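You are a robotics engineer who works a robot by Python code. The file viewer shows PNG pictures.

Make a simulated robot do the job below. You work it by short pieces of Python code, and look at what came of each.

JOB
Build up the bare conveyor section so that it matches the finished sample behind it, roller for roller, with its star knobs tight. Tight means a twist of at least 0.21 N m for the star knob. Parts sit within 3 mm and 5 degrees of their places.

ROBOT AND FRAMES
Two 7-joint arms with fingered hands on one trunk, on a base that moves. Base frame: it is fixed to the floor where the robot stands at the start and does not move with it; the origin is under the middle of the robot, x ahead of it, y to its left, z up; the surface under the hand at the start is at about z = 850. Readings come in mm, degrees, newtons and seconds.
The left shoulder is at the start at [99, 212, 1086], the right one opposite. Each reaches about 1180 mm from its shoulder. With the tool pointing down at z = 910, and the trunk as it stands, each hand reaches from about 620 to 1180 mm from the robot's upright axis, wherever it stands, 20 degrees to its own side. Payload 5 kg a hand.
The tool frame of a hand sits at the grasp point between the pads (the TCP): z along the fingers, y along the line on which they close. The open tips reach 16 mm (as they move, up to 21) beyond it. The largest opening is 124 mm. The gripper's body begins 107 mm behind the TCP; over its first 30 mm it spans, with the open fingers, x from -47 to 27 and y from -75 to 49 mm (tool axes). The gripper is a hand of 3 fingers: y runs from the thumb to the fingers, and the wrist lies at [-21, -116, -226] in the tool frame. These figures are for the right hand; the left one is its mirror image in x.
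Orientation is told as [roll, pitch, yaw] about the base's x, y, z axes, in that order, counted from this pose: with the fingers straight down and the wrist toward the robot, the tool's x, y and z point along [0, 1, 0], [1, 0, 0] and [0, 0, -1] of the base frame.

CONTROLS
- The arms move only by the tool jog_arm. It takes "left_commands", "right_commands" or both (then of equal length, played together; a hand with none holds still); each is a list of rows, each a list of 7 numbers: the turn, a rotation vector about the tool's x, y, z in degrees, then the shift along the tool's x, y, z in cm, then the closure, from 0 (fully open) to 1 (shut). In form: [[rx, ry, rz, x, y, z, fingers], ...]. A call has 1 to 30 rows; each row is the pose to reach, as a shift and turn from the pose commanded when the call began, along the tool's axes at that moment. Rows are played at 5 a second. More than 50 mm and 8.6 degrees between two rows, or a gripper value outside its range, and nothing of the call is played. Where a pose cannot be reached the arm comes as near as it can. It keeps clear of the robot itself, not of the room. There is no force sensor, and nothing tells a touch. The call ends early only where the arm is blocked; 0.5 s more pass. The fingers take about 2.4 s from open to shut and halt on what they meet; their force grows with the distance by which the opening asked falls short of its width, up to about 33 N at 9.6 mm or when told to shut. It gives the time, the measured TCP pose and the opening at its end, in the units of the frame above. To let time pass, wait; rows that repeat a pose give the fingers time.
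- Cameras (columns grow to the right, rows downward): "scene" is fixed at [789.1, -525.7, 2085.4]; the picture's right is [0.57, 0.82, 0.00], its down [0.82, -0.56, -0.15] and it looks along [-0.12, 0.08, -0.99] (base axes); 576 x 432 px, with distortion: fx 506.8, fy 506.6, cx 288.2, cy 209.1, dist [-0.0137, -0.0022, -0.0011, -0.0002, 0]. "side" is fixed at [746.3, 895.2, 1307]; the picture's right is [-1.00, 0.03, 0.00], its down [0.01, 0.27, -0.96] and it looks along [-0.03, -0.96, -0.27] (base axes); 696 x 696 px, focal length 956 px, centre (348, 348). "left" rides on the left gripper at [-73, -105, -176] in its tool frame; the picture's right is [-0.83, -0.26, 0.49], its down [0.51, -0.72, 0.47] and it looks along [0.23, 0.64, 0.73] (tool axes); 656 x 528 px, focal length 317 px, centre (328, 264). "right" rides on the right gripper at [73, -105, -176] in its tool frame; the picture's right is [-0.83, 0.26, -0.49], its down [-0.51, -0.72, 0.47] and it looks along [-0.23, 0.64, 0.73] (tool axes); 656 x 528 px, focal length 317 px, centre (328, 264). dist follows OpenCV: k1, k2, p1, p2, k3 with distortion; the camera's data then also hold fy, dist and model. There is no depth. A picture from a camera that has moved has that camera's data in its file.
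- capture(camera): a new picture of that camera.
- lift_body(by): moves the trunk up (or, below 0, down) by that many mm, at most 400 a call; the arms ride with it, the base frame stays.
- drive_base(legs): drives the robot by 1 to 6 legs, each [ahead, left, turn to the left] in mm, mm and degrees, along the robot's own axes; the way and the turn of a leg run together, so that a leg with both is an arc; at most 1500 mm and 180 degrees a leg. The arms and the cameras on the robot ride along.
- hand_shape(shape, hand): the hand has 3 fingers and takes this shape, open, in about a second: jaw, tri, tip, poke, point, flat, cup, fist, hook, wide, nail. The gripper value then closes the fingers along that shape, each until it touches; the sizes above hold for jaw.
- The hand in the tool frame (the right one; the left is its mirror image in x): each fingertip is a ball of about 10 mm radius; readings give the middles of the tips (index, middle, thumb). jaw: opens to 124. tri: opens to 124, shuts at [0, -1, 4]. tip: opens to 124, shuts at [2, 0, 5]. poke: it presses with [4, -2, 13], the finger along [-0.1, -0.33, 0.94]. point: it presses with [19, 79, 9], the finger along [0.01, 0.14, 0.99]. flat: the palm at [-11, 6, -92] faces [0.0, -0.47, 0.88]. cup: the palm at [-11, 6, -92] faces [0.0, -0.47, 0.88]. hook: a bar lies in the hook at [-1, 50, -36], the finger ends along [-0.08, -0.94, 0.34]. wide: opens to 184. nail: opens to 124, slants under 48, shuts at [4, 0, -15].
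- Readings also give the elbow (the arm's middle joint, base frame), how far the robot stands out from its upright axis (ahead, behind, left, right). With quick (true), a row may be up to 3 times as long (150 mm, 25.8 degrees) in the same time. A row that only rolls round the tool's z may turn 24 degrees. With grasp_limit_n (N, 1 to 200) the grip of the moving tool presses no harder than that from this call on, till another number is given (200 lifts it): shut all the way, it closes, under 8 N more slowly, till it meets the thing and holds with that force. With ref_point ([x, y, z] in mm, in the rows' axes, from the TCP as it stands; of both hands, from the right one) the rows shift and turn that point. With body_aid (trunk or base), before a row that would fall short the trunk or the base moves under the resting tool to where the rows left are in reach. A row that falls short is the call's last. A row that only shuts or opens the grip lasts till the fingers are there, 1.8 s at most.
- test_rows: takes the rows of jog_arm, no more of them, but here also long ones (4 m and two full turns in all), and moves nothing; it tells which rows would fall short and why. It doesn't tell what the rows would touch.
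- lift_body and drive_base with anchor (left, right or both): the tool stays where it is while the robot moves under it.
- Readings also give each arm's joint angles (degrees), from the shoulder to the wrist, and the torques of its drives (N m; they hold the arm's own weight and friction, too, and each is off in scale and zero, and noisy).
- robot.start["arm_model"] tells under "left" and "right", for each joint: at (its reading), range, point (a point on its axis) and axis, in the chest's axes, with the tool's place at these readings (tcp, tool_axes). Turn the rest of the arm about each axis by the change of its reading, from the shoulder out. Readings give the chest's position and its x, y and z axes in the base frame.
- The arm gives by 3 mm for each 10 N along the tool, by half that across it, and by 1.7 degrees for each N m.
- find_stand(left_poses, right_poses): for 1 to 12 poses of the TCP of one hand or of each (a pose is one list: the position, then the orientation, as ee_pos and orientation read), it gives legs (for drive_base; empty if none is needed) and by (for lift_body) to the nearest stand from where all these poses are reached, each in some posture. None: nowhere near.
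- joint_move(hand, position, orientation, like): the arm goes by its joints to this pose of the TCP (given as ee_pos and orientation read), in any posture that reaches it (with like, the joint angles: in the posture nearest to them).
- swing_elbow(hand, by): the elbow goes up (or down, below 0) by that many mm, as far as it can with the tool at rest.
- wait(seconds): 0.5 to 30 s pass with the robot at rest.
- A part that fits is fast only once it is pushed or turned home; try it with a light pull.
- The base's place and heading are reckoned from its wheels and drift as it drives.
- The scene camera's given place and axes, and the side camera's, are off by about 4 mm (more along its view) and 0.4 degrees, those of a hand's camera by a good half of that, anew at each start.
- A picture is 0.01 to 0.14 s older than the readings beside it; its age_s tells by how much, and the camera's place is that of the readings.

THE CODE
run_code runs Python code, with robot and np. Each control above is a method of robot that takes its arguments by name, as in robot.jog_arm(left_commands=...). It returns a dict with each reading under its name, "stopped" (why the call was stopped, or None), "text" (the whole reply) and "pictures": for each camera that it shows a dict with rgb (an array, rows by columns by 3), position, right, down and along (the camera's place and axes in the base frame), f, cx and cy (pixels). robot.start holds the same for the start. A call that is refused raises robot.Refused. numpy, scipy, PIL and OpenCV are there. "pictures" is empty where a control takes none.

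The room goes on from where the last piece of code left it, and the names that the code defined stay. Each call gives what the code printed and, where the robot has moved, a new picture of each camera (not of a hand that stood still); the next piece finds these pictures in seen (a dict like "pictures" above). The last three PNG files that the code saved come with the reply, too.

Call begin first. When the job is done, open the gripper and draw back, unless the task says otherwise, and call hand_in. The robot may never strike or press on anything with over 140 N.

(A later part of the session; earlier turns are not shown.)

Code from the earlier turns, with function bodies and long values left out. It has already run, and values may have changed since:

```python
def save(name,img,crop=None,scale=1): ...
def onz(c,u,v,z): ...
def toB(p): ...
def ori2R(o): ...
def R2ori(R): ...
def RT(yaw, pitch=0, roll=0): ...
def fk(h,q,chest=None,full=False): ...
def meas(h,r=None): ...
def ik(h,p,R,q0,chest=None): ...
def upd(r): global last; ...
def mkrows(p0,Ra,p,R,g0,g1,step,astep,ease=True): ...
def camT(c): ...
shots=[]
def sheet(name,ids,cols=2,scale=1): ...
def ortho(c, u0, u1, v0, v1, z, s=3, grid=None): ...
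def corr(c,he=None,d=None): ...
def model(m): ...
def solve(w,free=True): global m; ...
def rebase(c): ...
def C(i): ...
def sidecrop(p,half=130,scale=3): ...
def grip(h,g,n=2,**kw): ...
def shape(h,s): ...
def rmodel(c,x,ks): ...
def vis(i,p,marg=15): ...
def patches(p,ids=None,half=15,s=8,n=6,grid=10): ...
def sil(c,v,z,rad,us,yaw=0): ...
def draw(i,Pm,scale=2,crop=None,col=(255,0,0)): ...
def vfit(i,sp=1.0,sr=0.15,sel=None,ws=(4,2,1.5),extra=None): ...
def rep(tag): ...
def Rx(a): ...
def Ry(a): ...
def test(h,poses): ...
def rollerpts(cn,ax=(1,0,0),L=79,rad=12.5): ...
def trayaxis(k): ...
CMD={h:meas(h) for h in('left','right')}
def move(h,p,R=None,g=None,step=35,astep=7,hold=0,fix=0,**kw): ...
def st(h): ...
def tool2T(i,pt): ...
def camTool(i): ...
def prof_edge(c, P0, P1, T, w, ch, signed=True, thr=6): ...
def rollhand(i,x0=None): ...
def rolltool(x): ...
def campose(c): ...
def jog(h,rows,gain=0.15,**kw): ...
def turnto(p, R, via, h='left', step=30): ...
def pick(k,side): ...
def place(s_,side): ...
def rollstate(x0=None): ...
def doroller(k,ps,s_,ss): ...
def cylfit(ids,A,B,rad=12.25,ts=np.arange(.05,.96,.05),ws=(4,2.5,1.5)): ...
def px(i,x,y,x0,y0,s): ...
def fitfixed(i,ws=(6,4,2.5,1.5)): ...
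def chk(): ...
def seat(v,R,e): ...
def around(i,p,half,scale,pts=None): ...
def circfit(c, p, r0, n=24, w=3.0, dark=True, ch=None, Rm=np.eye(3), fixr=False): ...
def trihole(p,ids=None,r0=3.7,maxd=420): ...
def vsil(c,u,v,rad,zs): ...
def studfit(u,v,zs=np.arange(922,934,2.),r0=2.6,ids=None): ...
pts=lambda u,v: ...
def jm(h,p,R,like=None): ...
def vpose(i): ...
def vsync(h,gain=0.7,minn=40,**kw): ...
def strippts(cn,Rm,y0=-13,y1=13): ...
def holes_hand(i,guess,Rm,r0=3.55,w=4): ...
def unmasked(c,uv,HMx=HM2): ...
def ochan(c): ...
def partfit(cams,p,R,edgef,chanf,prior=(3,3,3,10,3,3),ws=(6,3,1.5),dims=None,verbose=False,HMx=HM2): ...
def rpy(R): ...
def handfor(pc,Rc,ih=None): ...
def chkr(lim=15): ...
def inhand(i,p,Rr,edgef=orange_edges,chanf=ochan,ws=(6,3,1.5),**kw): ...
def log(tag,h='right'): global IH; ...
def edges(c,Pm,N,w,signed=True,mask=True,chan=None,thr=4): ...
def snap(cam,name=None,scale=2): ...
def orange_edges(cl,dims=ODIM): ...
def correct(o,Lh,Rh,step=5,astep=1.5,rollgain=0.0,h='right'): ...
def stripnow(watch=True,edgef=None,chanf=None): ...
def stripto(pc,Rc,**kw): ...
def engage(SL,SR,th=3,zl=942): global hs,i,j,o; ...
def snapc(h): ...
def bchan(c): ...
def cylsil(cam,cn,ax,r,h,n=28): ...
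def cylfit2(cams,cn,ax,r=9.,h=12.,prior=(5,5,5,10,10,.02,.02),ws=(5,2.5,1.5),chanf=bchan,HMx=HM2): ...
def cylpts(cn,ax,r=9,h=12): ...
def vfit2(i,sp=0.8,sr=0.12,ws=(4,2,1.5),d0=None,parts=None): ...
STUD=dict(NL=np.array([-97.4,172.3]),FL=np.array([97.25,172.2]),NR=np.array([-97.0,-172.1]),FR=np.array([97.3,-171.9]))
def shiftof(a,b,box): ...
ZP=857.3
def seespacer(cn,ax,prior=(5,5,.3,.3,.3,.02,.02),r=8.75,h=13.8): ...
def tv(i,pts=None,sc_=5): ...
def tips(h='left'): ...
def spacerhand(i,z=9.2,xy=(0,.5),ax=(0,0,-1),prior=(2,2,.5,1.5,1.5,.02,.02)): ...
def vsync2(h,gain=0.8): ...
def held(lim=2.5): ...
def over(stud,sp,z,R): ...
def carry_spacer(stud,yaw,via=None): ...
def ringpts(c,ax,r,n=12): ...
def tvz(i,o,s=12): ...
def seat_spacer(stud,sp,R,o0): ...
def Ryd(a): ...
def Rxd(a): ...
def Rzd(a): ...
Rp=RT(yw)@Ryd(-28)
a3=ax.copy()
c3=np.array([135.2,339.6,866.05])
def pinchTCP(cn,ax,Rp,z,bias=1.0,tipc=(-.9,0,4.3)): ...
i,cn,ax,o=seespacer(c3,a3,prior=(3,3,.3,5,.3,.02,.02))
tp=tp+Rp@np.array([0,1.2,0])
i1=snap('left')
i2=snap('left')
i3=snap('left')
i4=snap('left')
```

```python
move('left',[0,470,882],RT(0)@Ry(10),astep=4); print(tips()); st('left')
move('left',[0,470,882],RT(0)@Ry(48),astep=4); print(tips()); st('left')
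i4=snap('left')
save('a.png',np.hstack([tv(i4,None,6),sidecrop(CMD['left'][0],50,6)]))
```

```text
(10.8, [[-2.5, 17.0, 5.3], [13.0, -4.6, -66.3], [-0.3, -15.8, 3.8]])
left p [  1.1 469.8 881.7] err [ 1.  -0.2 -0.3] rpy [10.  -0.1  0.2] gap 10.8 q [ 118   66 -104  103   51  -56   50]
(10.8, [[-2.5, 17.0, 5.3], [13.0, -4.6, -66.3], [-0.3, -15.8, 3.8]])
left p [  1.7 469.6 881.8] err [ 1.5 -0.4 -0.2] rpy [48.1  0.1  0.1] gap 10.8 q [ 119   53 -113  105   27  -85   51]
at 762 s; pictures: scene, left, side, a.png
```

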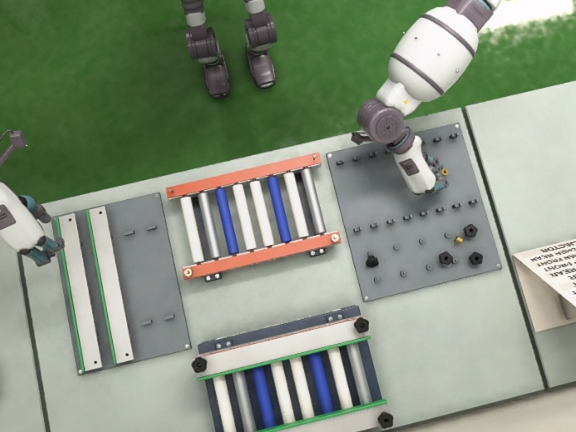

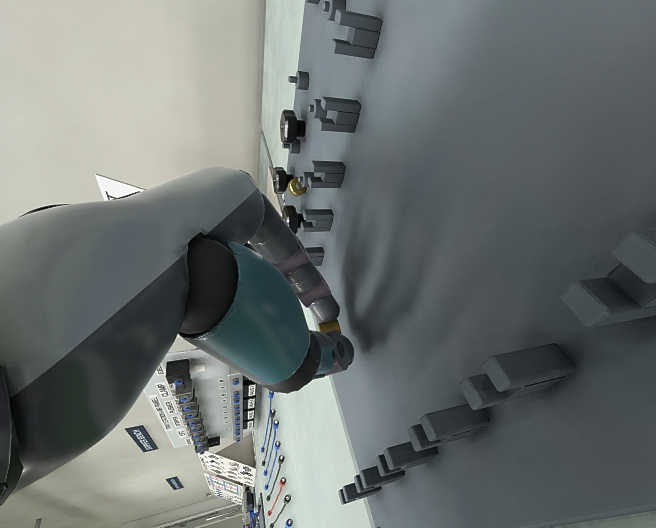

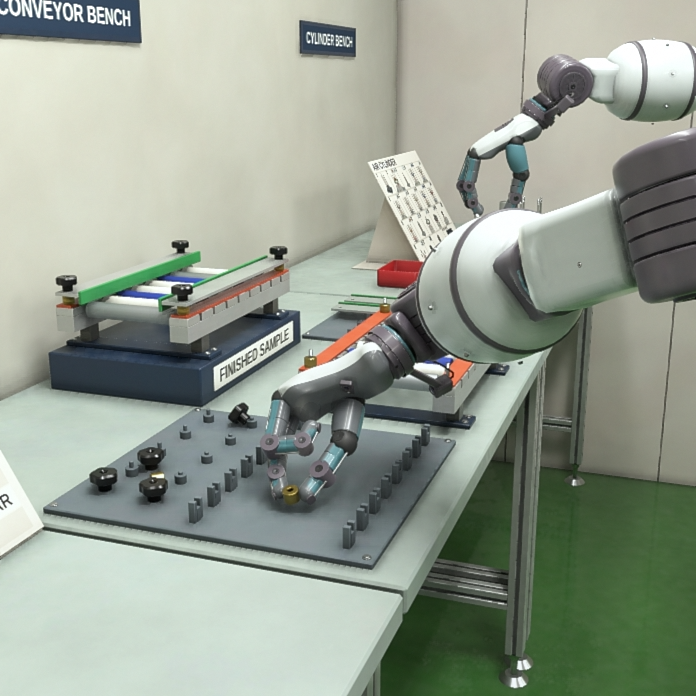

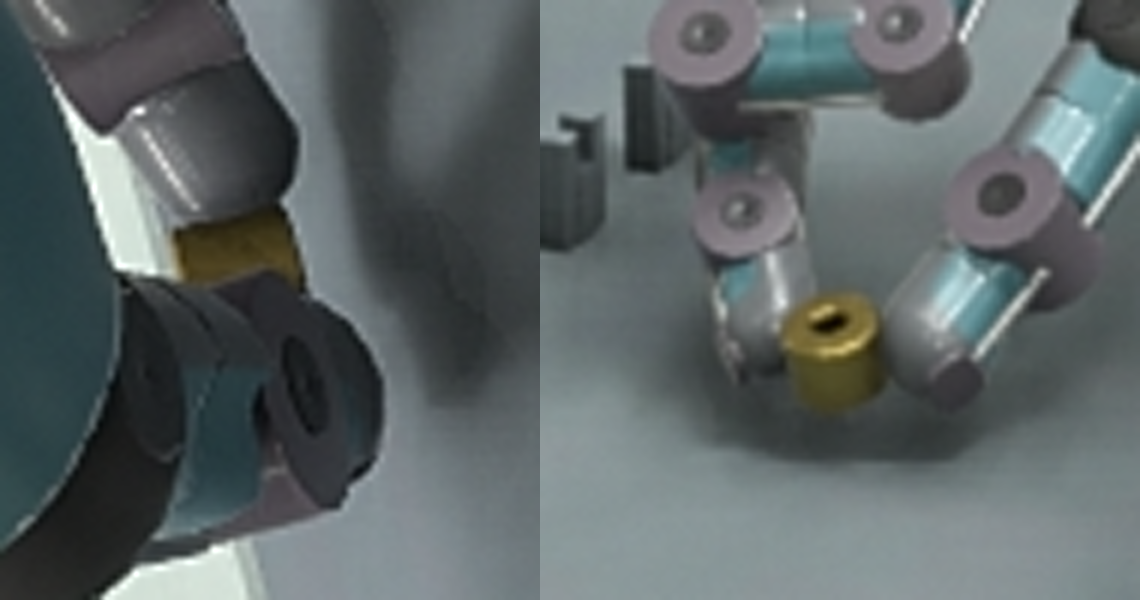

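```python
Rq=RT(0)@Ry(48)
move('left',[0,470,872.8],Rq,step=3,gain=0); st('left'); print(tips())
a1=sidecrop(CMD['left'][0],50,6)
grip('left',0.76,3); a2=sidecrop(CMD['left'][0],50,6)
move('left',[0,465,905],Rq,step=10)
move('left',[0,490,925],RT(0),step=15)
shape('left','tri'); grip('left',0.79,3)
a3_=sidecrop(np.array([0,470,872.]),50,6)
save('a.png',np.hstack([a1,a2,a3_]))
```

```text
left p [  0.3 471.  874. ] err [0.3 1.  1.2] rpy [48.2  0.   0.2] gap 10.8 q [ 118   53 -113  105   27  -85   51]
(10.8, [[-2.5, 17.0, 5.3], [13.0, -4.6, -66.3], [-0.3, -15.8, 3.8]])
at 772 s; pictures: scene, left, side, a.png
```

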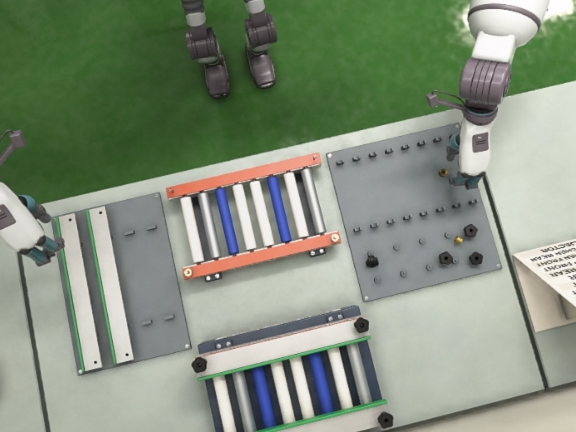

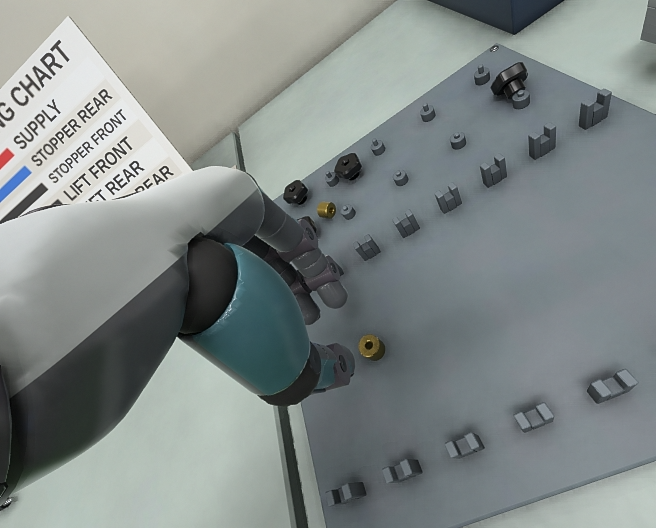

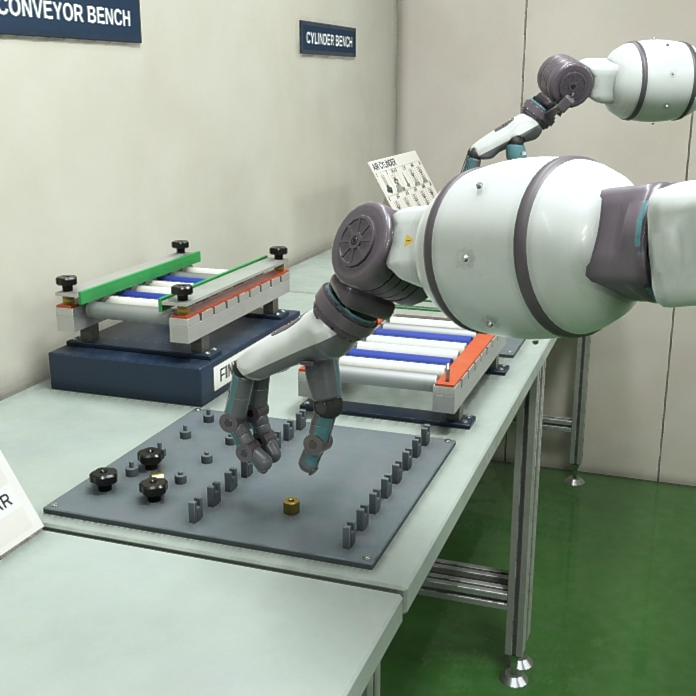

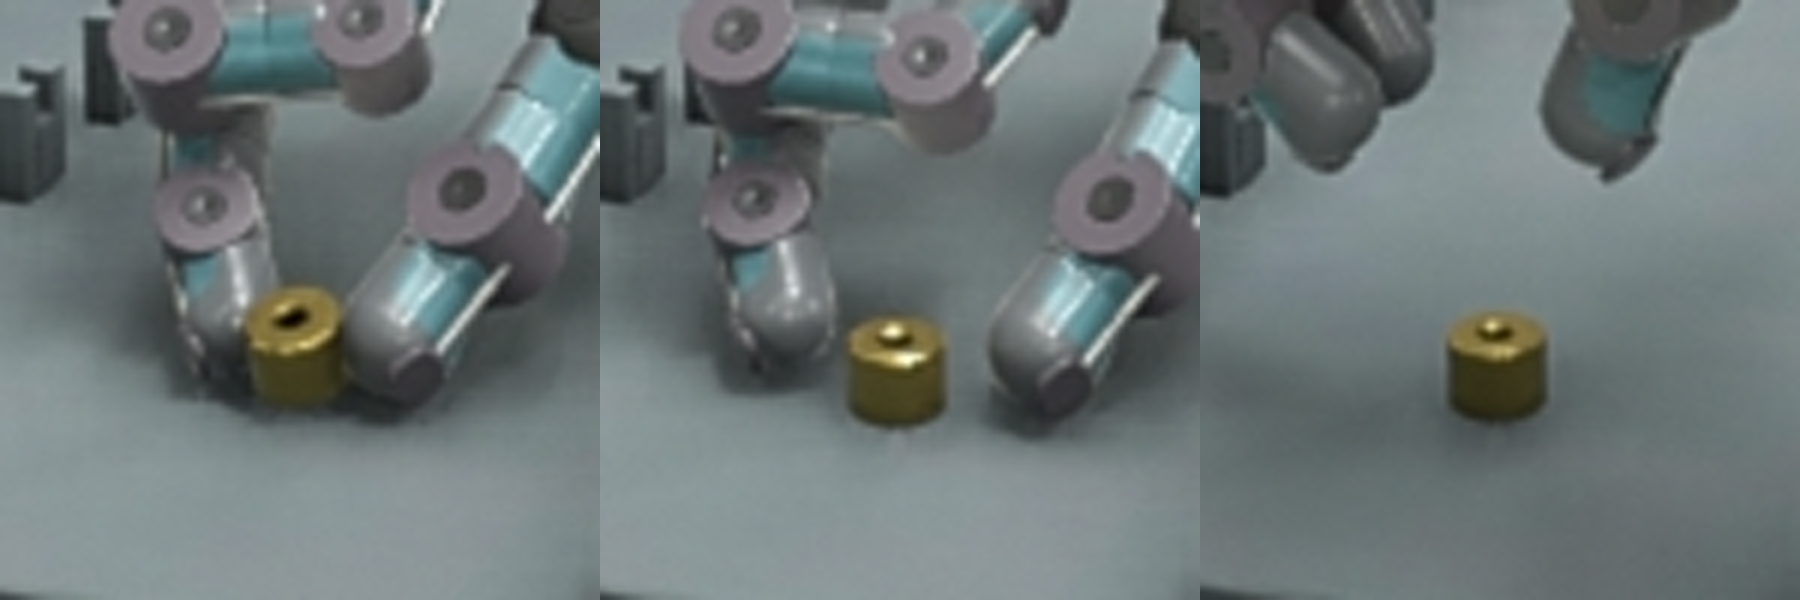

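```python
def pick_upright(guess_px=None,guess=None,R=RT(0)):
    i=snap('left'); c=camTool(i); p,Rc=CMD['left']
    g=onz(C(i),guess_px[0],guess_px[1],ZP+6.9) if guess is None else np.array(guess,float)
    move('left',g+R@[22,0,0]+[0,0,50],R,step=15)
    i,cn,ax,o=seespacer(g,(0,0,1)); print(cn,o)
    a=around(i,cn,45,6,cylpts(cn,ax,8.75,13.8))
    assert o[4]>=25 and o[5]<0.6
    tp=np.array([cn[0],cn[1],0])-R@np.array([.3,-.3,0])
    move('left',[tp[0],tp[1],895],R,step=15)
    move('left',[tp[0],tp[1],873.5],R,step=6,gain=0)
    st('left'); i0=snap('left')
    grip('left',1.0,4,grasp_limit_n=8); print(tips())
    move('left',[tp[0],tp[1],880],R,step=4,gain=0); print(tips())
    i=snapc('left'); o=spacerhand(i,xy=(0,.8)); print(o)
    return i,o,np.hstack([a,tv(i0,None,6)[:540],tvz(i,o)[:540]])
i,o,a=pick_upright((371,347)); save('a.png',a)
```

```text
[ -0.98 481.15 864.15] (array([-23.68,  -0.05,  50.1 ]), array([-0., -0., -1.]), np.float64(8.75), np.float64(13.8), 35, 0.22)
left p [  0.  482.4 874.4] err [0.7 1.6 0.9] rpy [0.1 0.  0. ] gap 25.5 q [ 114   69 -101  100   60  -46   45]
(5.6, [[-12.4, 10.7, 4.9], [11.3, 11.7, 5.6], [0.1, -14.7, 4.0]])
(5.5, [[-12.4, 10.7, 4.9], [11.3, 11.7, 5.6], [0.1, -14.7, 4.0]])
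(array([-0.16,  0.05,  9.21]), array([ 0.01, -0.  , -1.  ]), np.float64(8.75), np.float64(13.8), 16, 0.29)
at 778 s; pictures: scene, left, side, a.png
```

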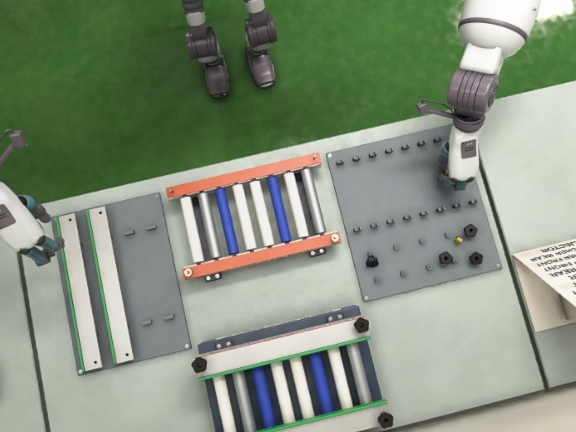

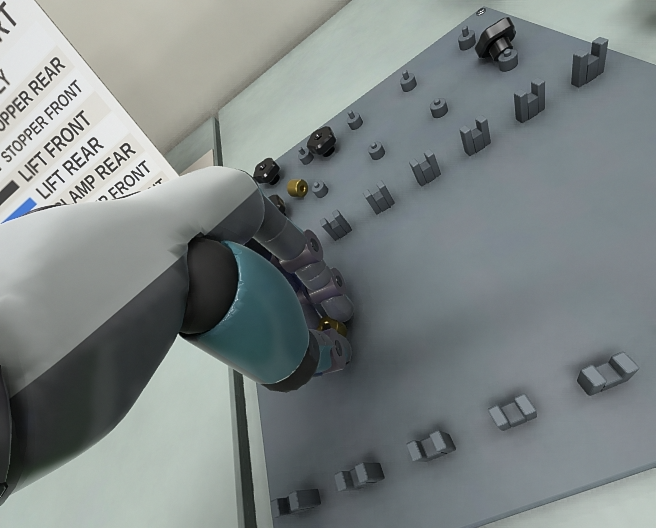

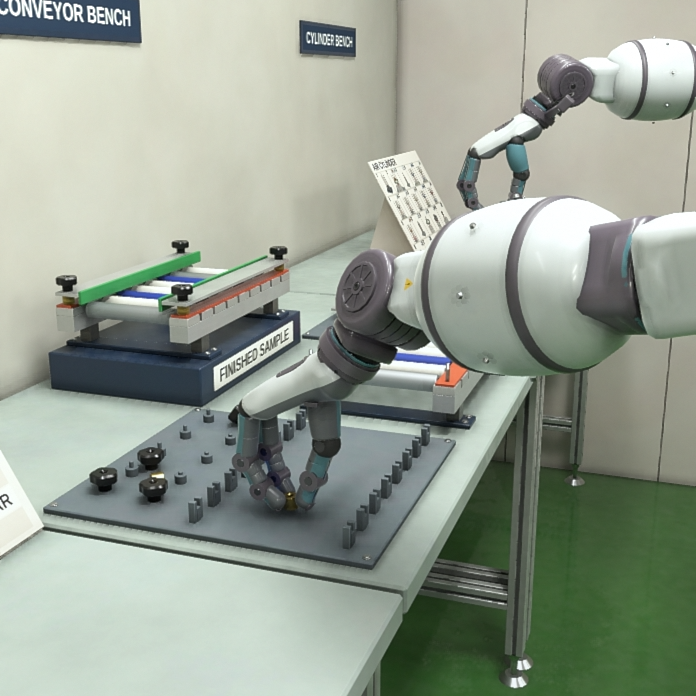

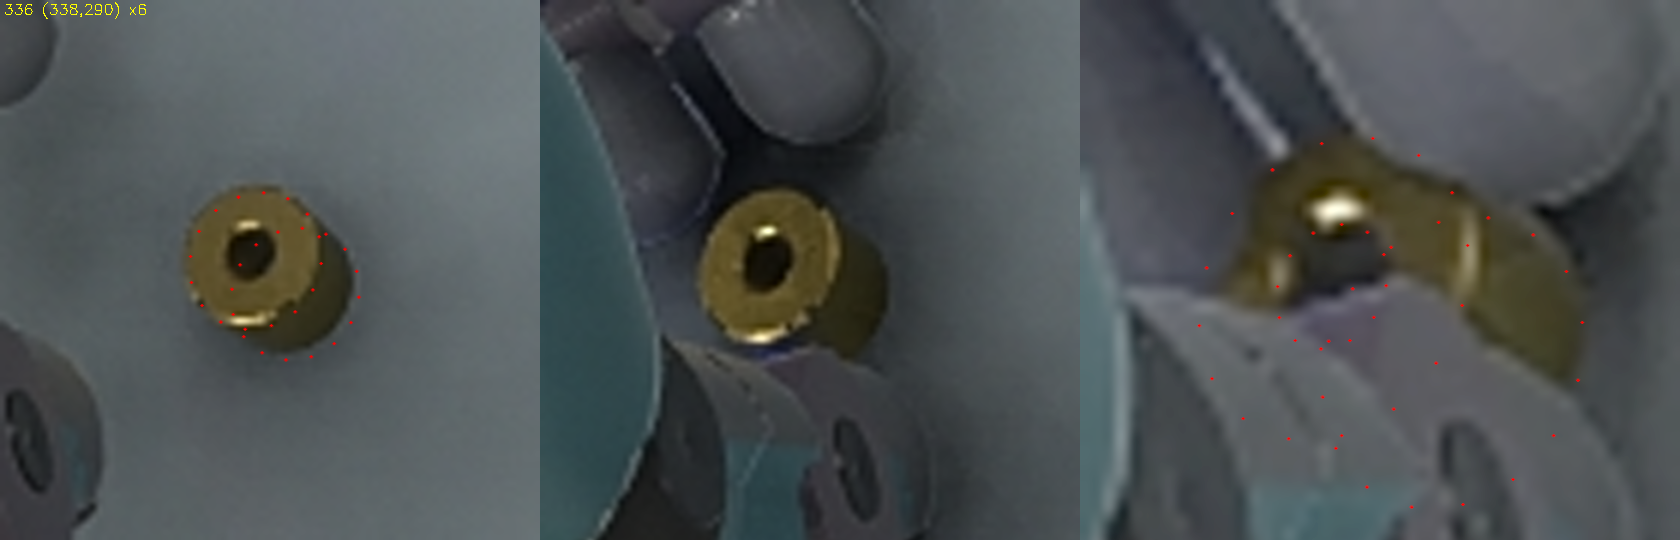

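```python
i,o,a=carry_spacer('NR',-15); R=RT(-15); save('a.png',np.hstack([a,tvz(i,o)[:540]])); st('left')
```

```text
gap 5.5
gap 5.5
gap 5.9
vis-cmd [-0.98 -0.75 -0.05] [-0.13  0.03  0.02] 56
(array([0.  , 0.63, 9.2 ]), array([ 0.01, -0.  , -1.  ]), np.float64(8.75), np.float64(13.8), 17, 0.24)
left p [ -96.7 -142.9  975.4] err [ 1.  -0.1  0.4] rpy [ -0.2   0.1 -15.1] gap 5.9 q [120  15 -96 106  54 -77  82]
at 789 s; pictures: scene, left, side, a.png
```

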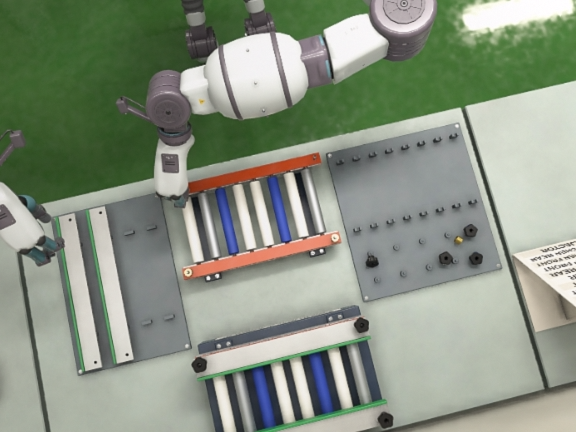

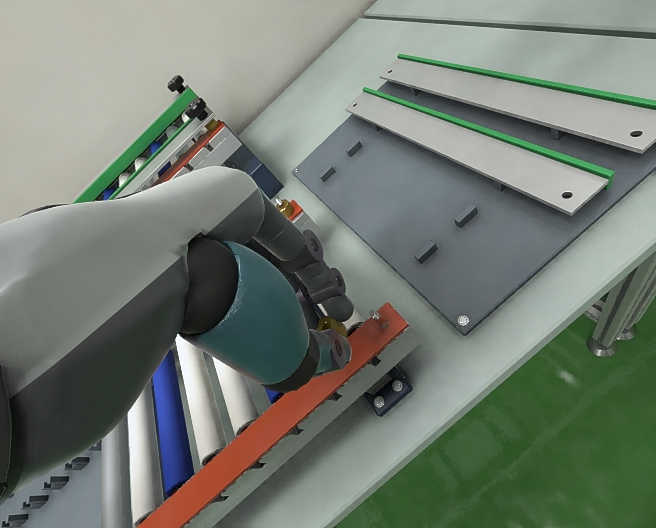

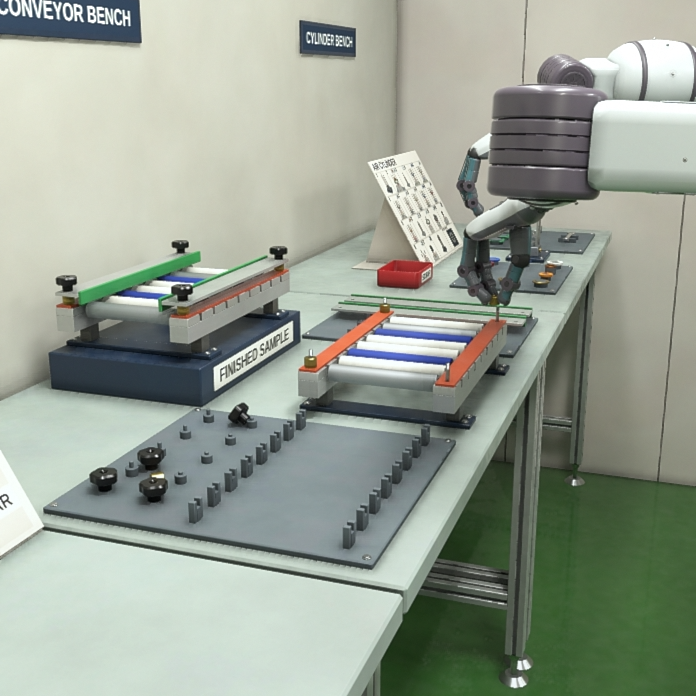

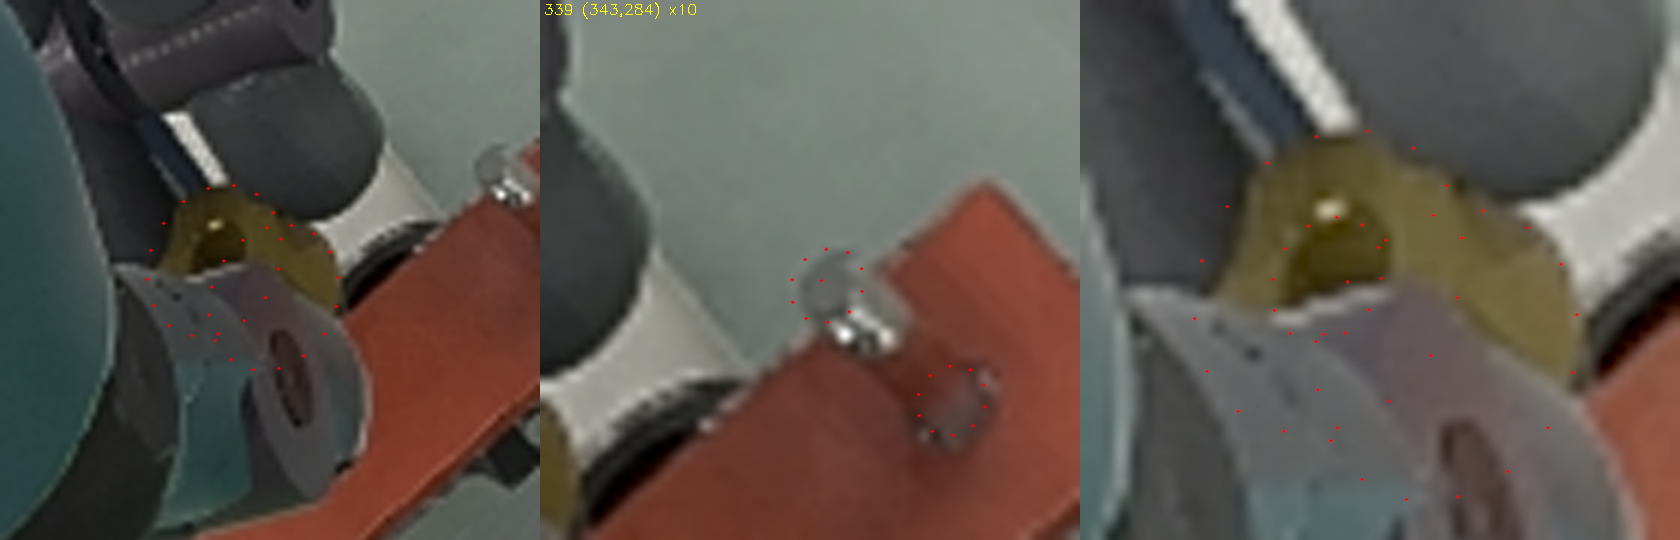

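```python
def align_and_seat(stud,sp,R):
    for it in range(3):
        if it: move('left',over(stud,sp,972,R)+[0,3,0],R,step=10)
        move('left',over(stud,sp,967.5,R),R,step=10)
        i=vsync2('left'); o=spacerhand(i,xy=sp[:2]); print(o); e=tool2T(i,[sp[0],sp[1],16])[:2]-STUD[stud]; print('err',e)
        if np.linalg.norm(e)<0.8: 
            ok,a=seat_spacer(stud,sp,R,o); print(ok); save('a.png',a); return ok
align_and_seat('NR',np.array([-.2,1.0]),R)
```

```text
vis-cmd [-0.53 -0.78  0.19] [-0.06  0.07  0.04] 42
(array([0.06, 0.54, 9.19]), array([ 0.01, -0.  , -1.  ]), np.float64(8.75), np.float64(13.8), 15, 0.29)
err [-0.47 -0.6 ]
(array([0.09, 0.56, 9.16]), array([ 0.02, -0.  , -1.  ]), np.float64(8.75), np.float64(13.8), 13, 0.19)
left p [ -96.9 -170.5  961.5] err [1.  1.1 0.5] rpy [  0.3   0.1 -15.1] gap 5.9 q [118  11 -97 102  52 -77  83]
shift px 0.1444675758423599
(array([0.26, 0.18, 9.04]), array([ 0.01,  0.  , -1.  ]), np.float64(8.75), np.float64(13.8), 14, 0.15)
left p [ -96.4 -170.4  941.4] err [1.5 1.3 0.4] rpy [  0.3   0.1 -15.1] gap 6.2 q [117  11 -97 102  51 -76  83]
True
at 795 s; pictures: scene, left, side, a.png
```

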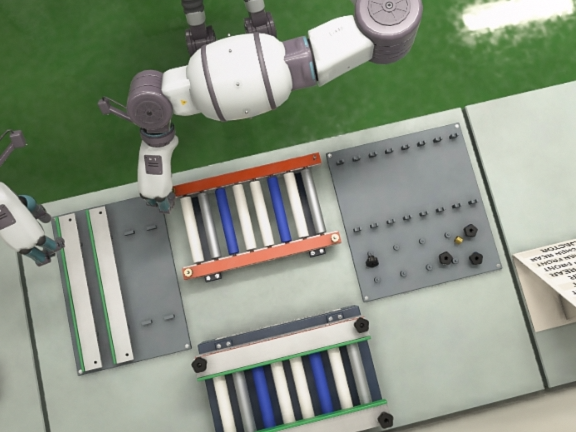

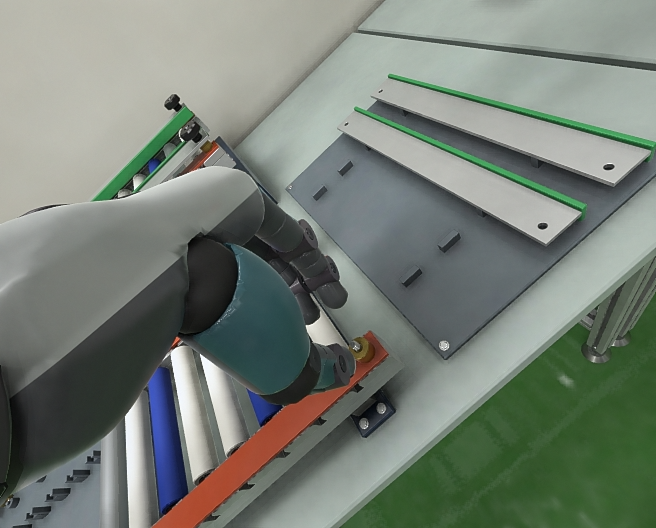

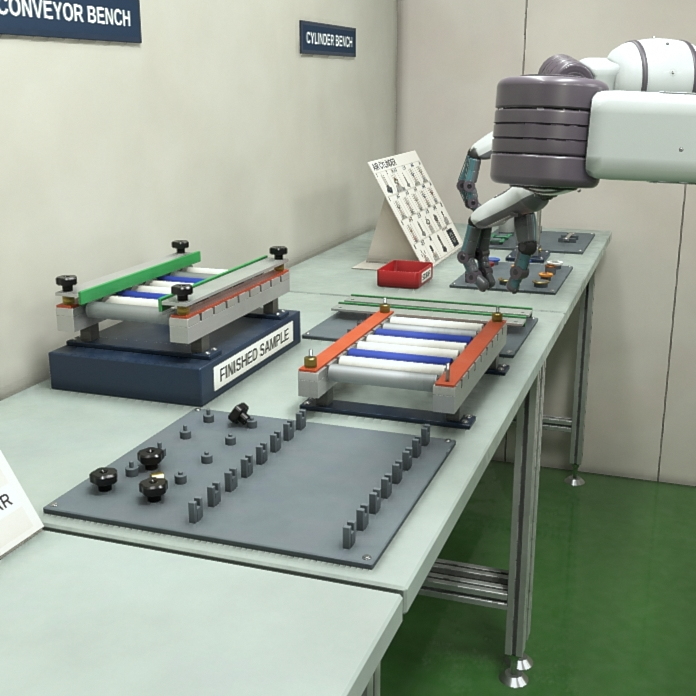

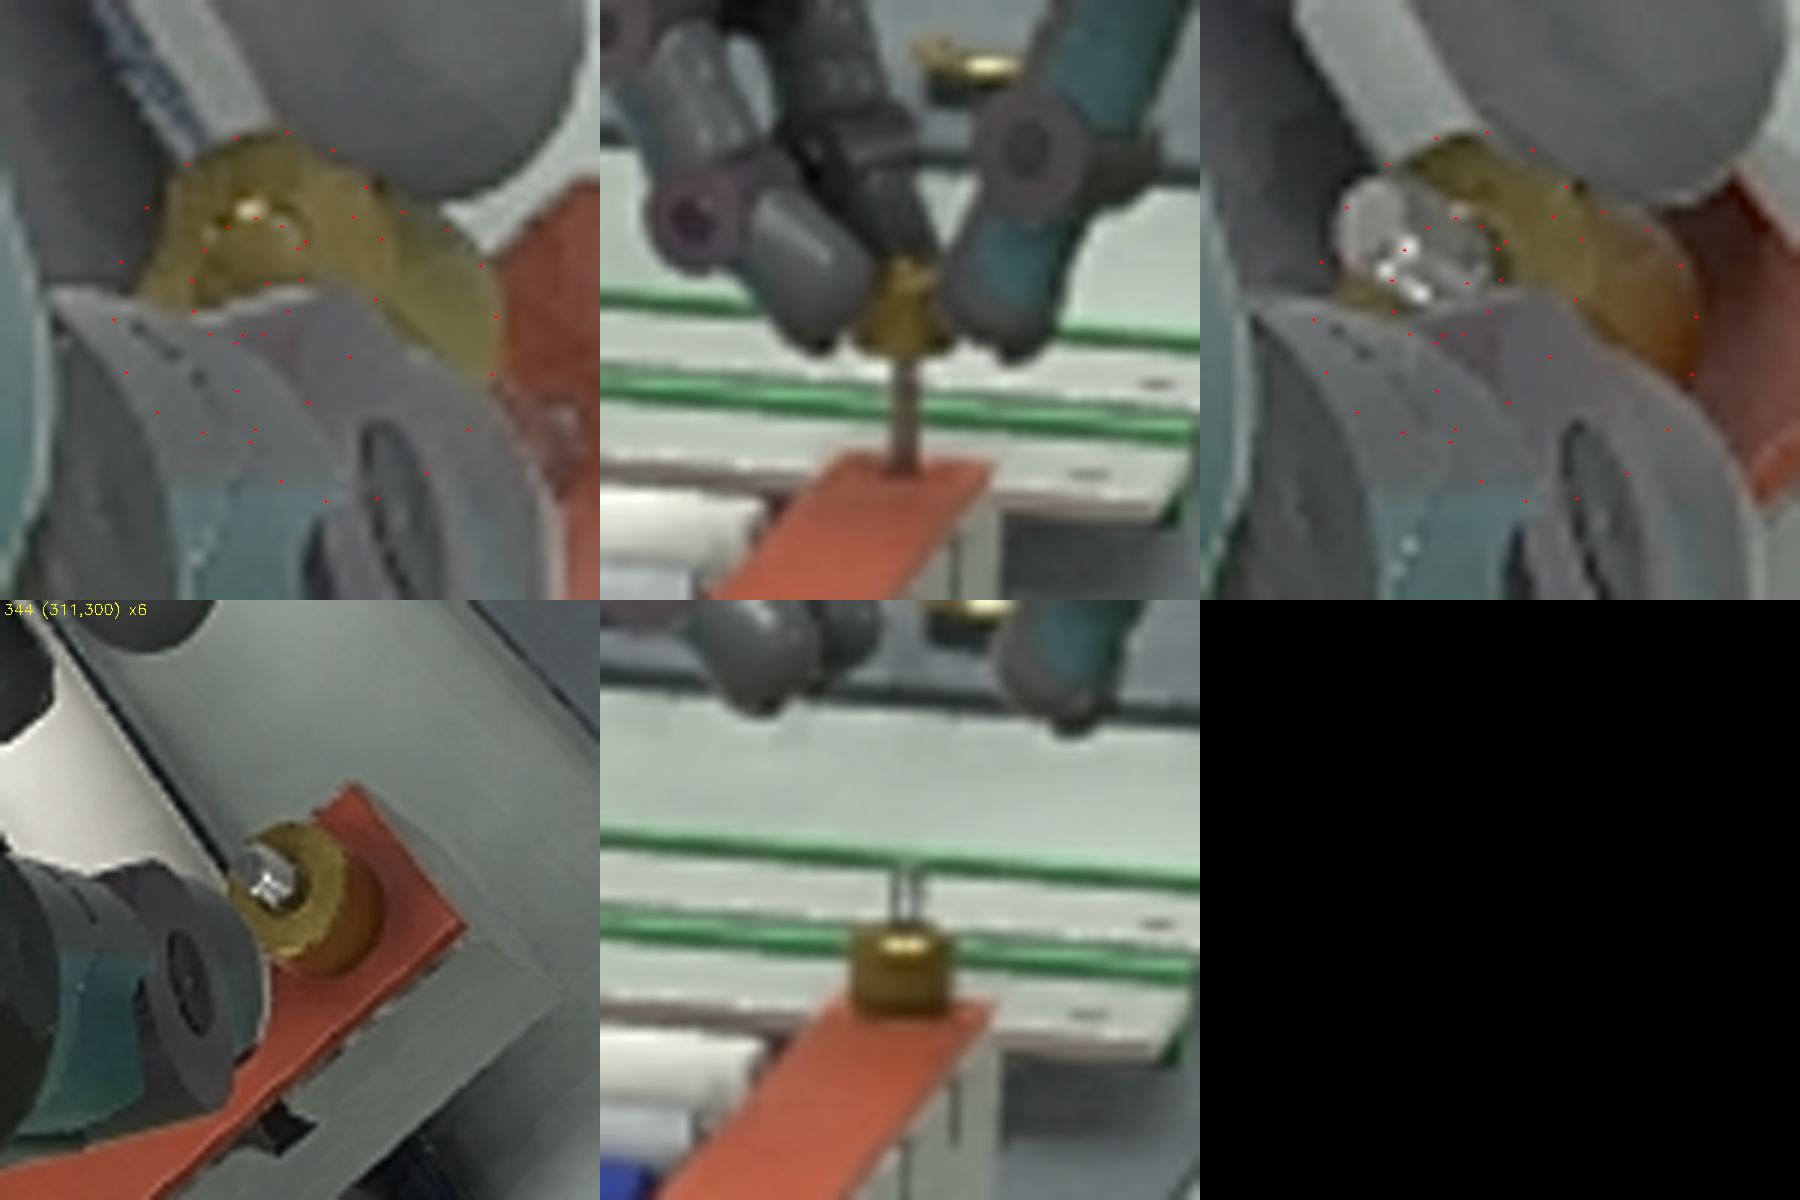

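```python
move('left',[-97,-150,1010],RT(-15),step=30)
move('left',[60,300,1010],RT(0),step=45)
move('left',[170,510,950],RT(0),step=35)
k1=snap('left')
move('left',[200,500,935],RT(-40),step=30)
k2=snap('left')
save('a.png',np.hstack([ortho(C(k1),120,260,400,540,ZP+8,5,grid=10),ortho(C(k2),120,260,400,540,ZP+8,5,grid=10)]))
save('b.png',np.hstack([around(k1,np.array([185,470,870.]),100,4),around(k2,np.array([185,470,870.]),100,4)]))
```

```text
at 804 s; pictures: scene, left, side, a.png, b.png
```

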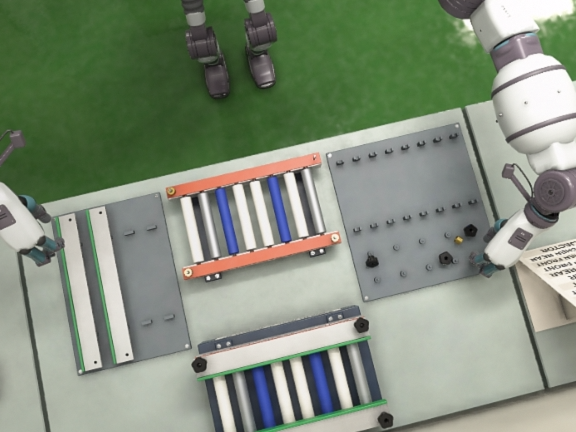

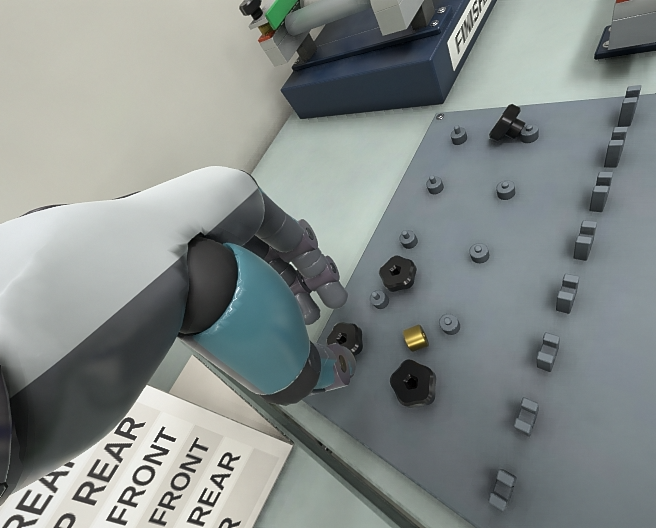

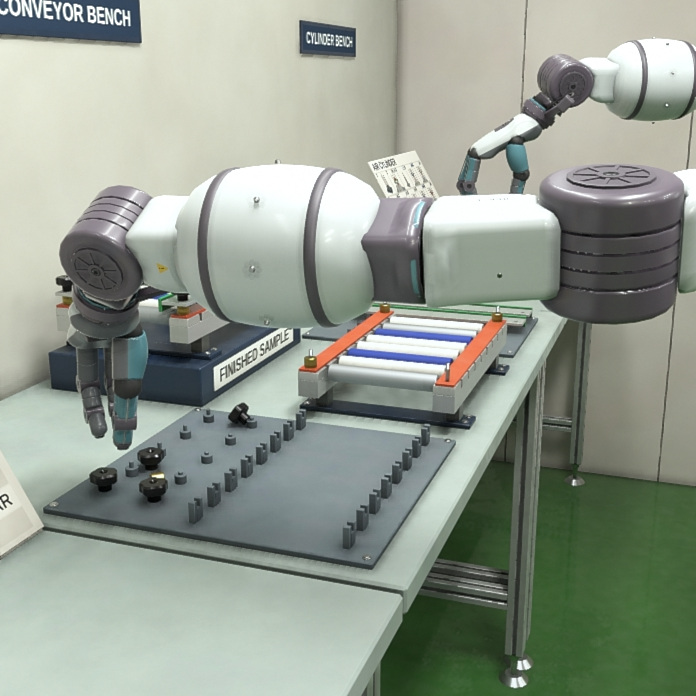

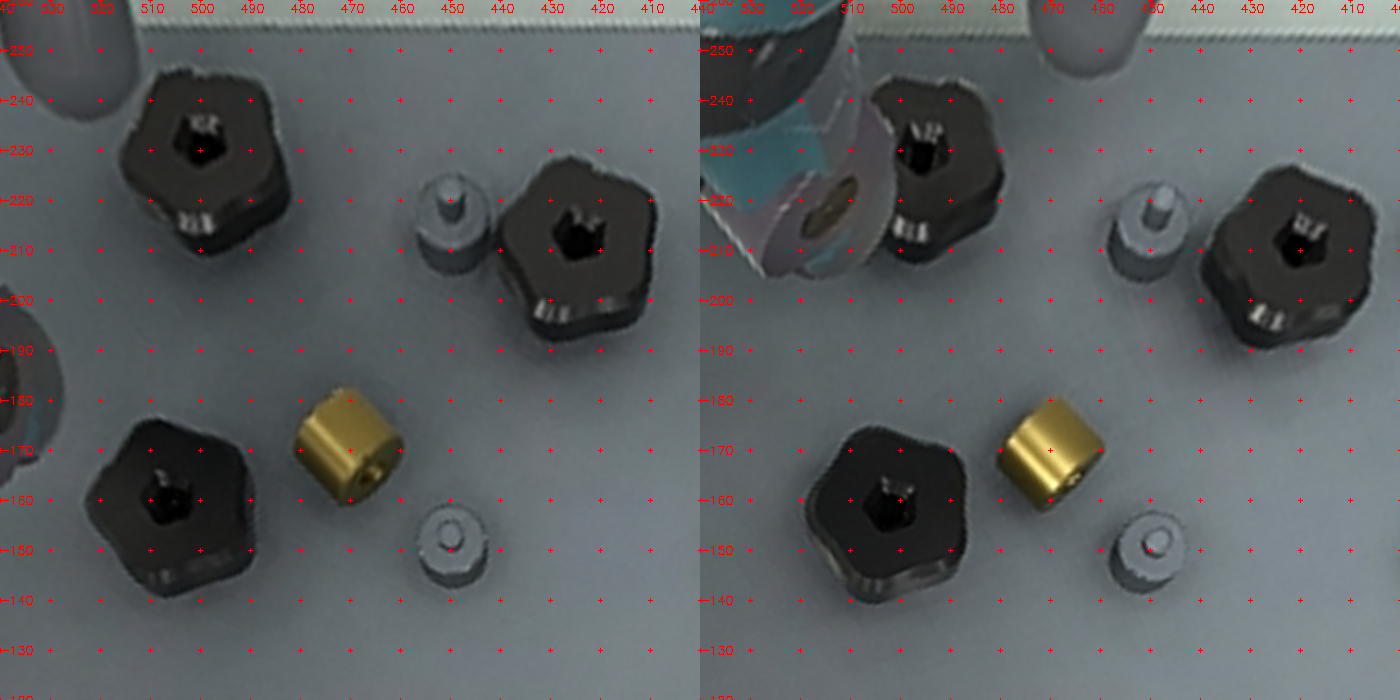

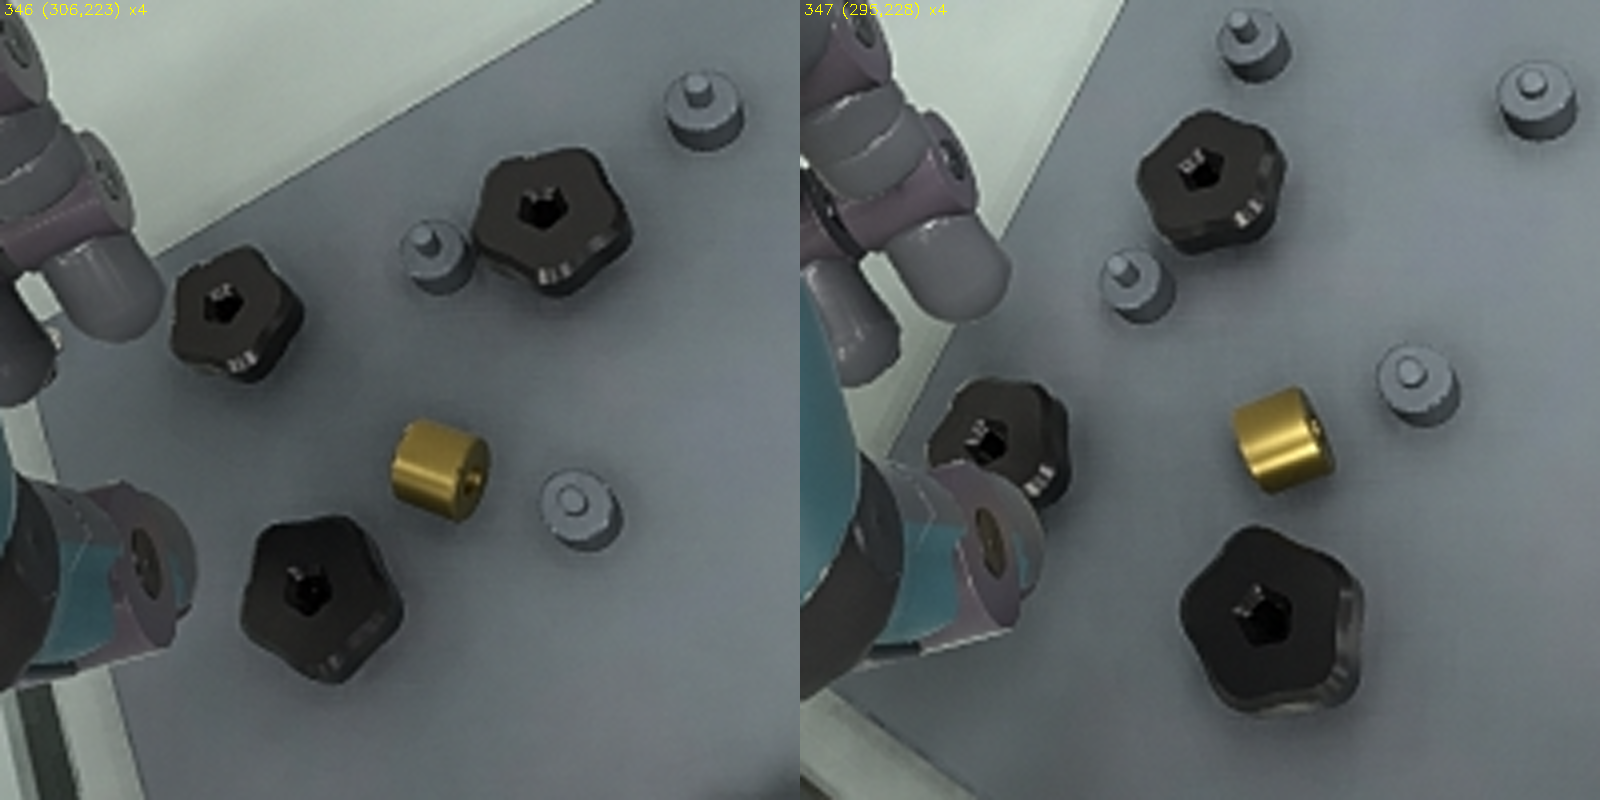

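```python
from skimage import measure as skm
```

```text
Traceback (most recent call last):
  File "code106", line 1, in <module>
    from skimage import measure as skm
ModuleNotFoundError: No module named 'skimage'
at 804 s; pictures: none, as the robot has not moved
```

```python
ks=snap('side')
im1=around(ks,np.array([190,490,870.]),50,8)
ids=[i for i in range(len(shots)) if shots[i]['cam']=='left' and i>=300 and vis(i,np.array([172,250,872.]))]
print(ids)
save('a.png',np.hstack([im1,around(322,np.array([170,250,872.]),40,10)]))
save('b.png',np.hstack([around(306,np.array([170,250,872.]),40,10),around(k2,np.array([170,250,872.]),40,10)]))
save('c.png',np.hstack([around(320,np.array([290,172,1005.]),40,10),around(ks,np.array([290,172,1005.]),40,10)]))
```

```text
[306, 307, 308, 318, 320, 322, 324, 325, 327, 328, 335, 336, 337, 338, 347]
at 804 s; pictures: a.png, b.png, c.png
```

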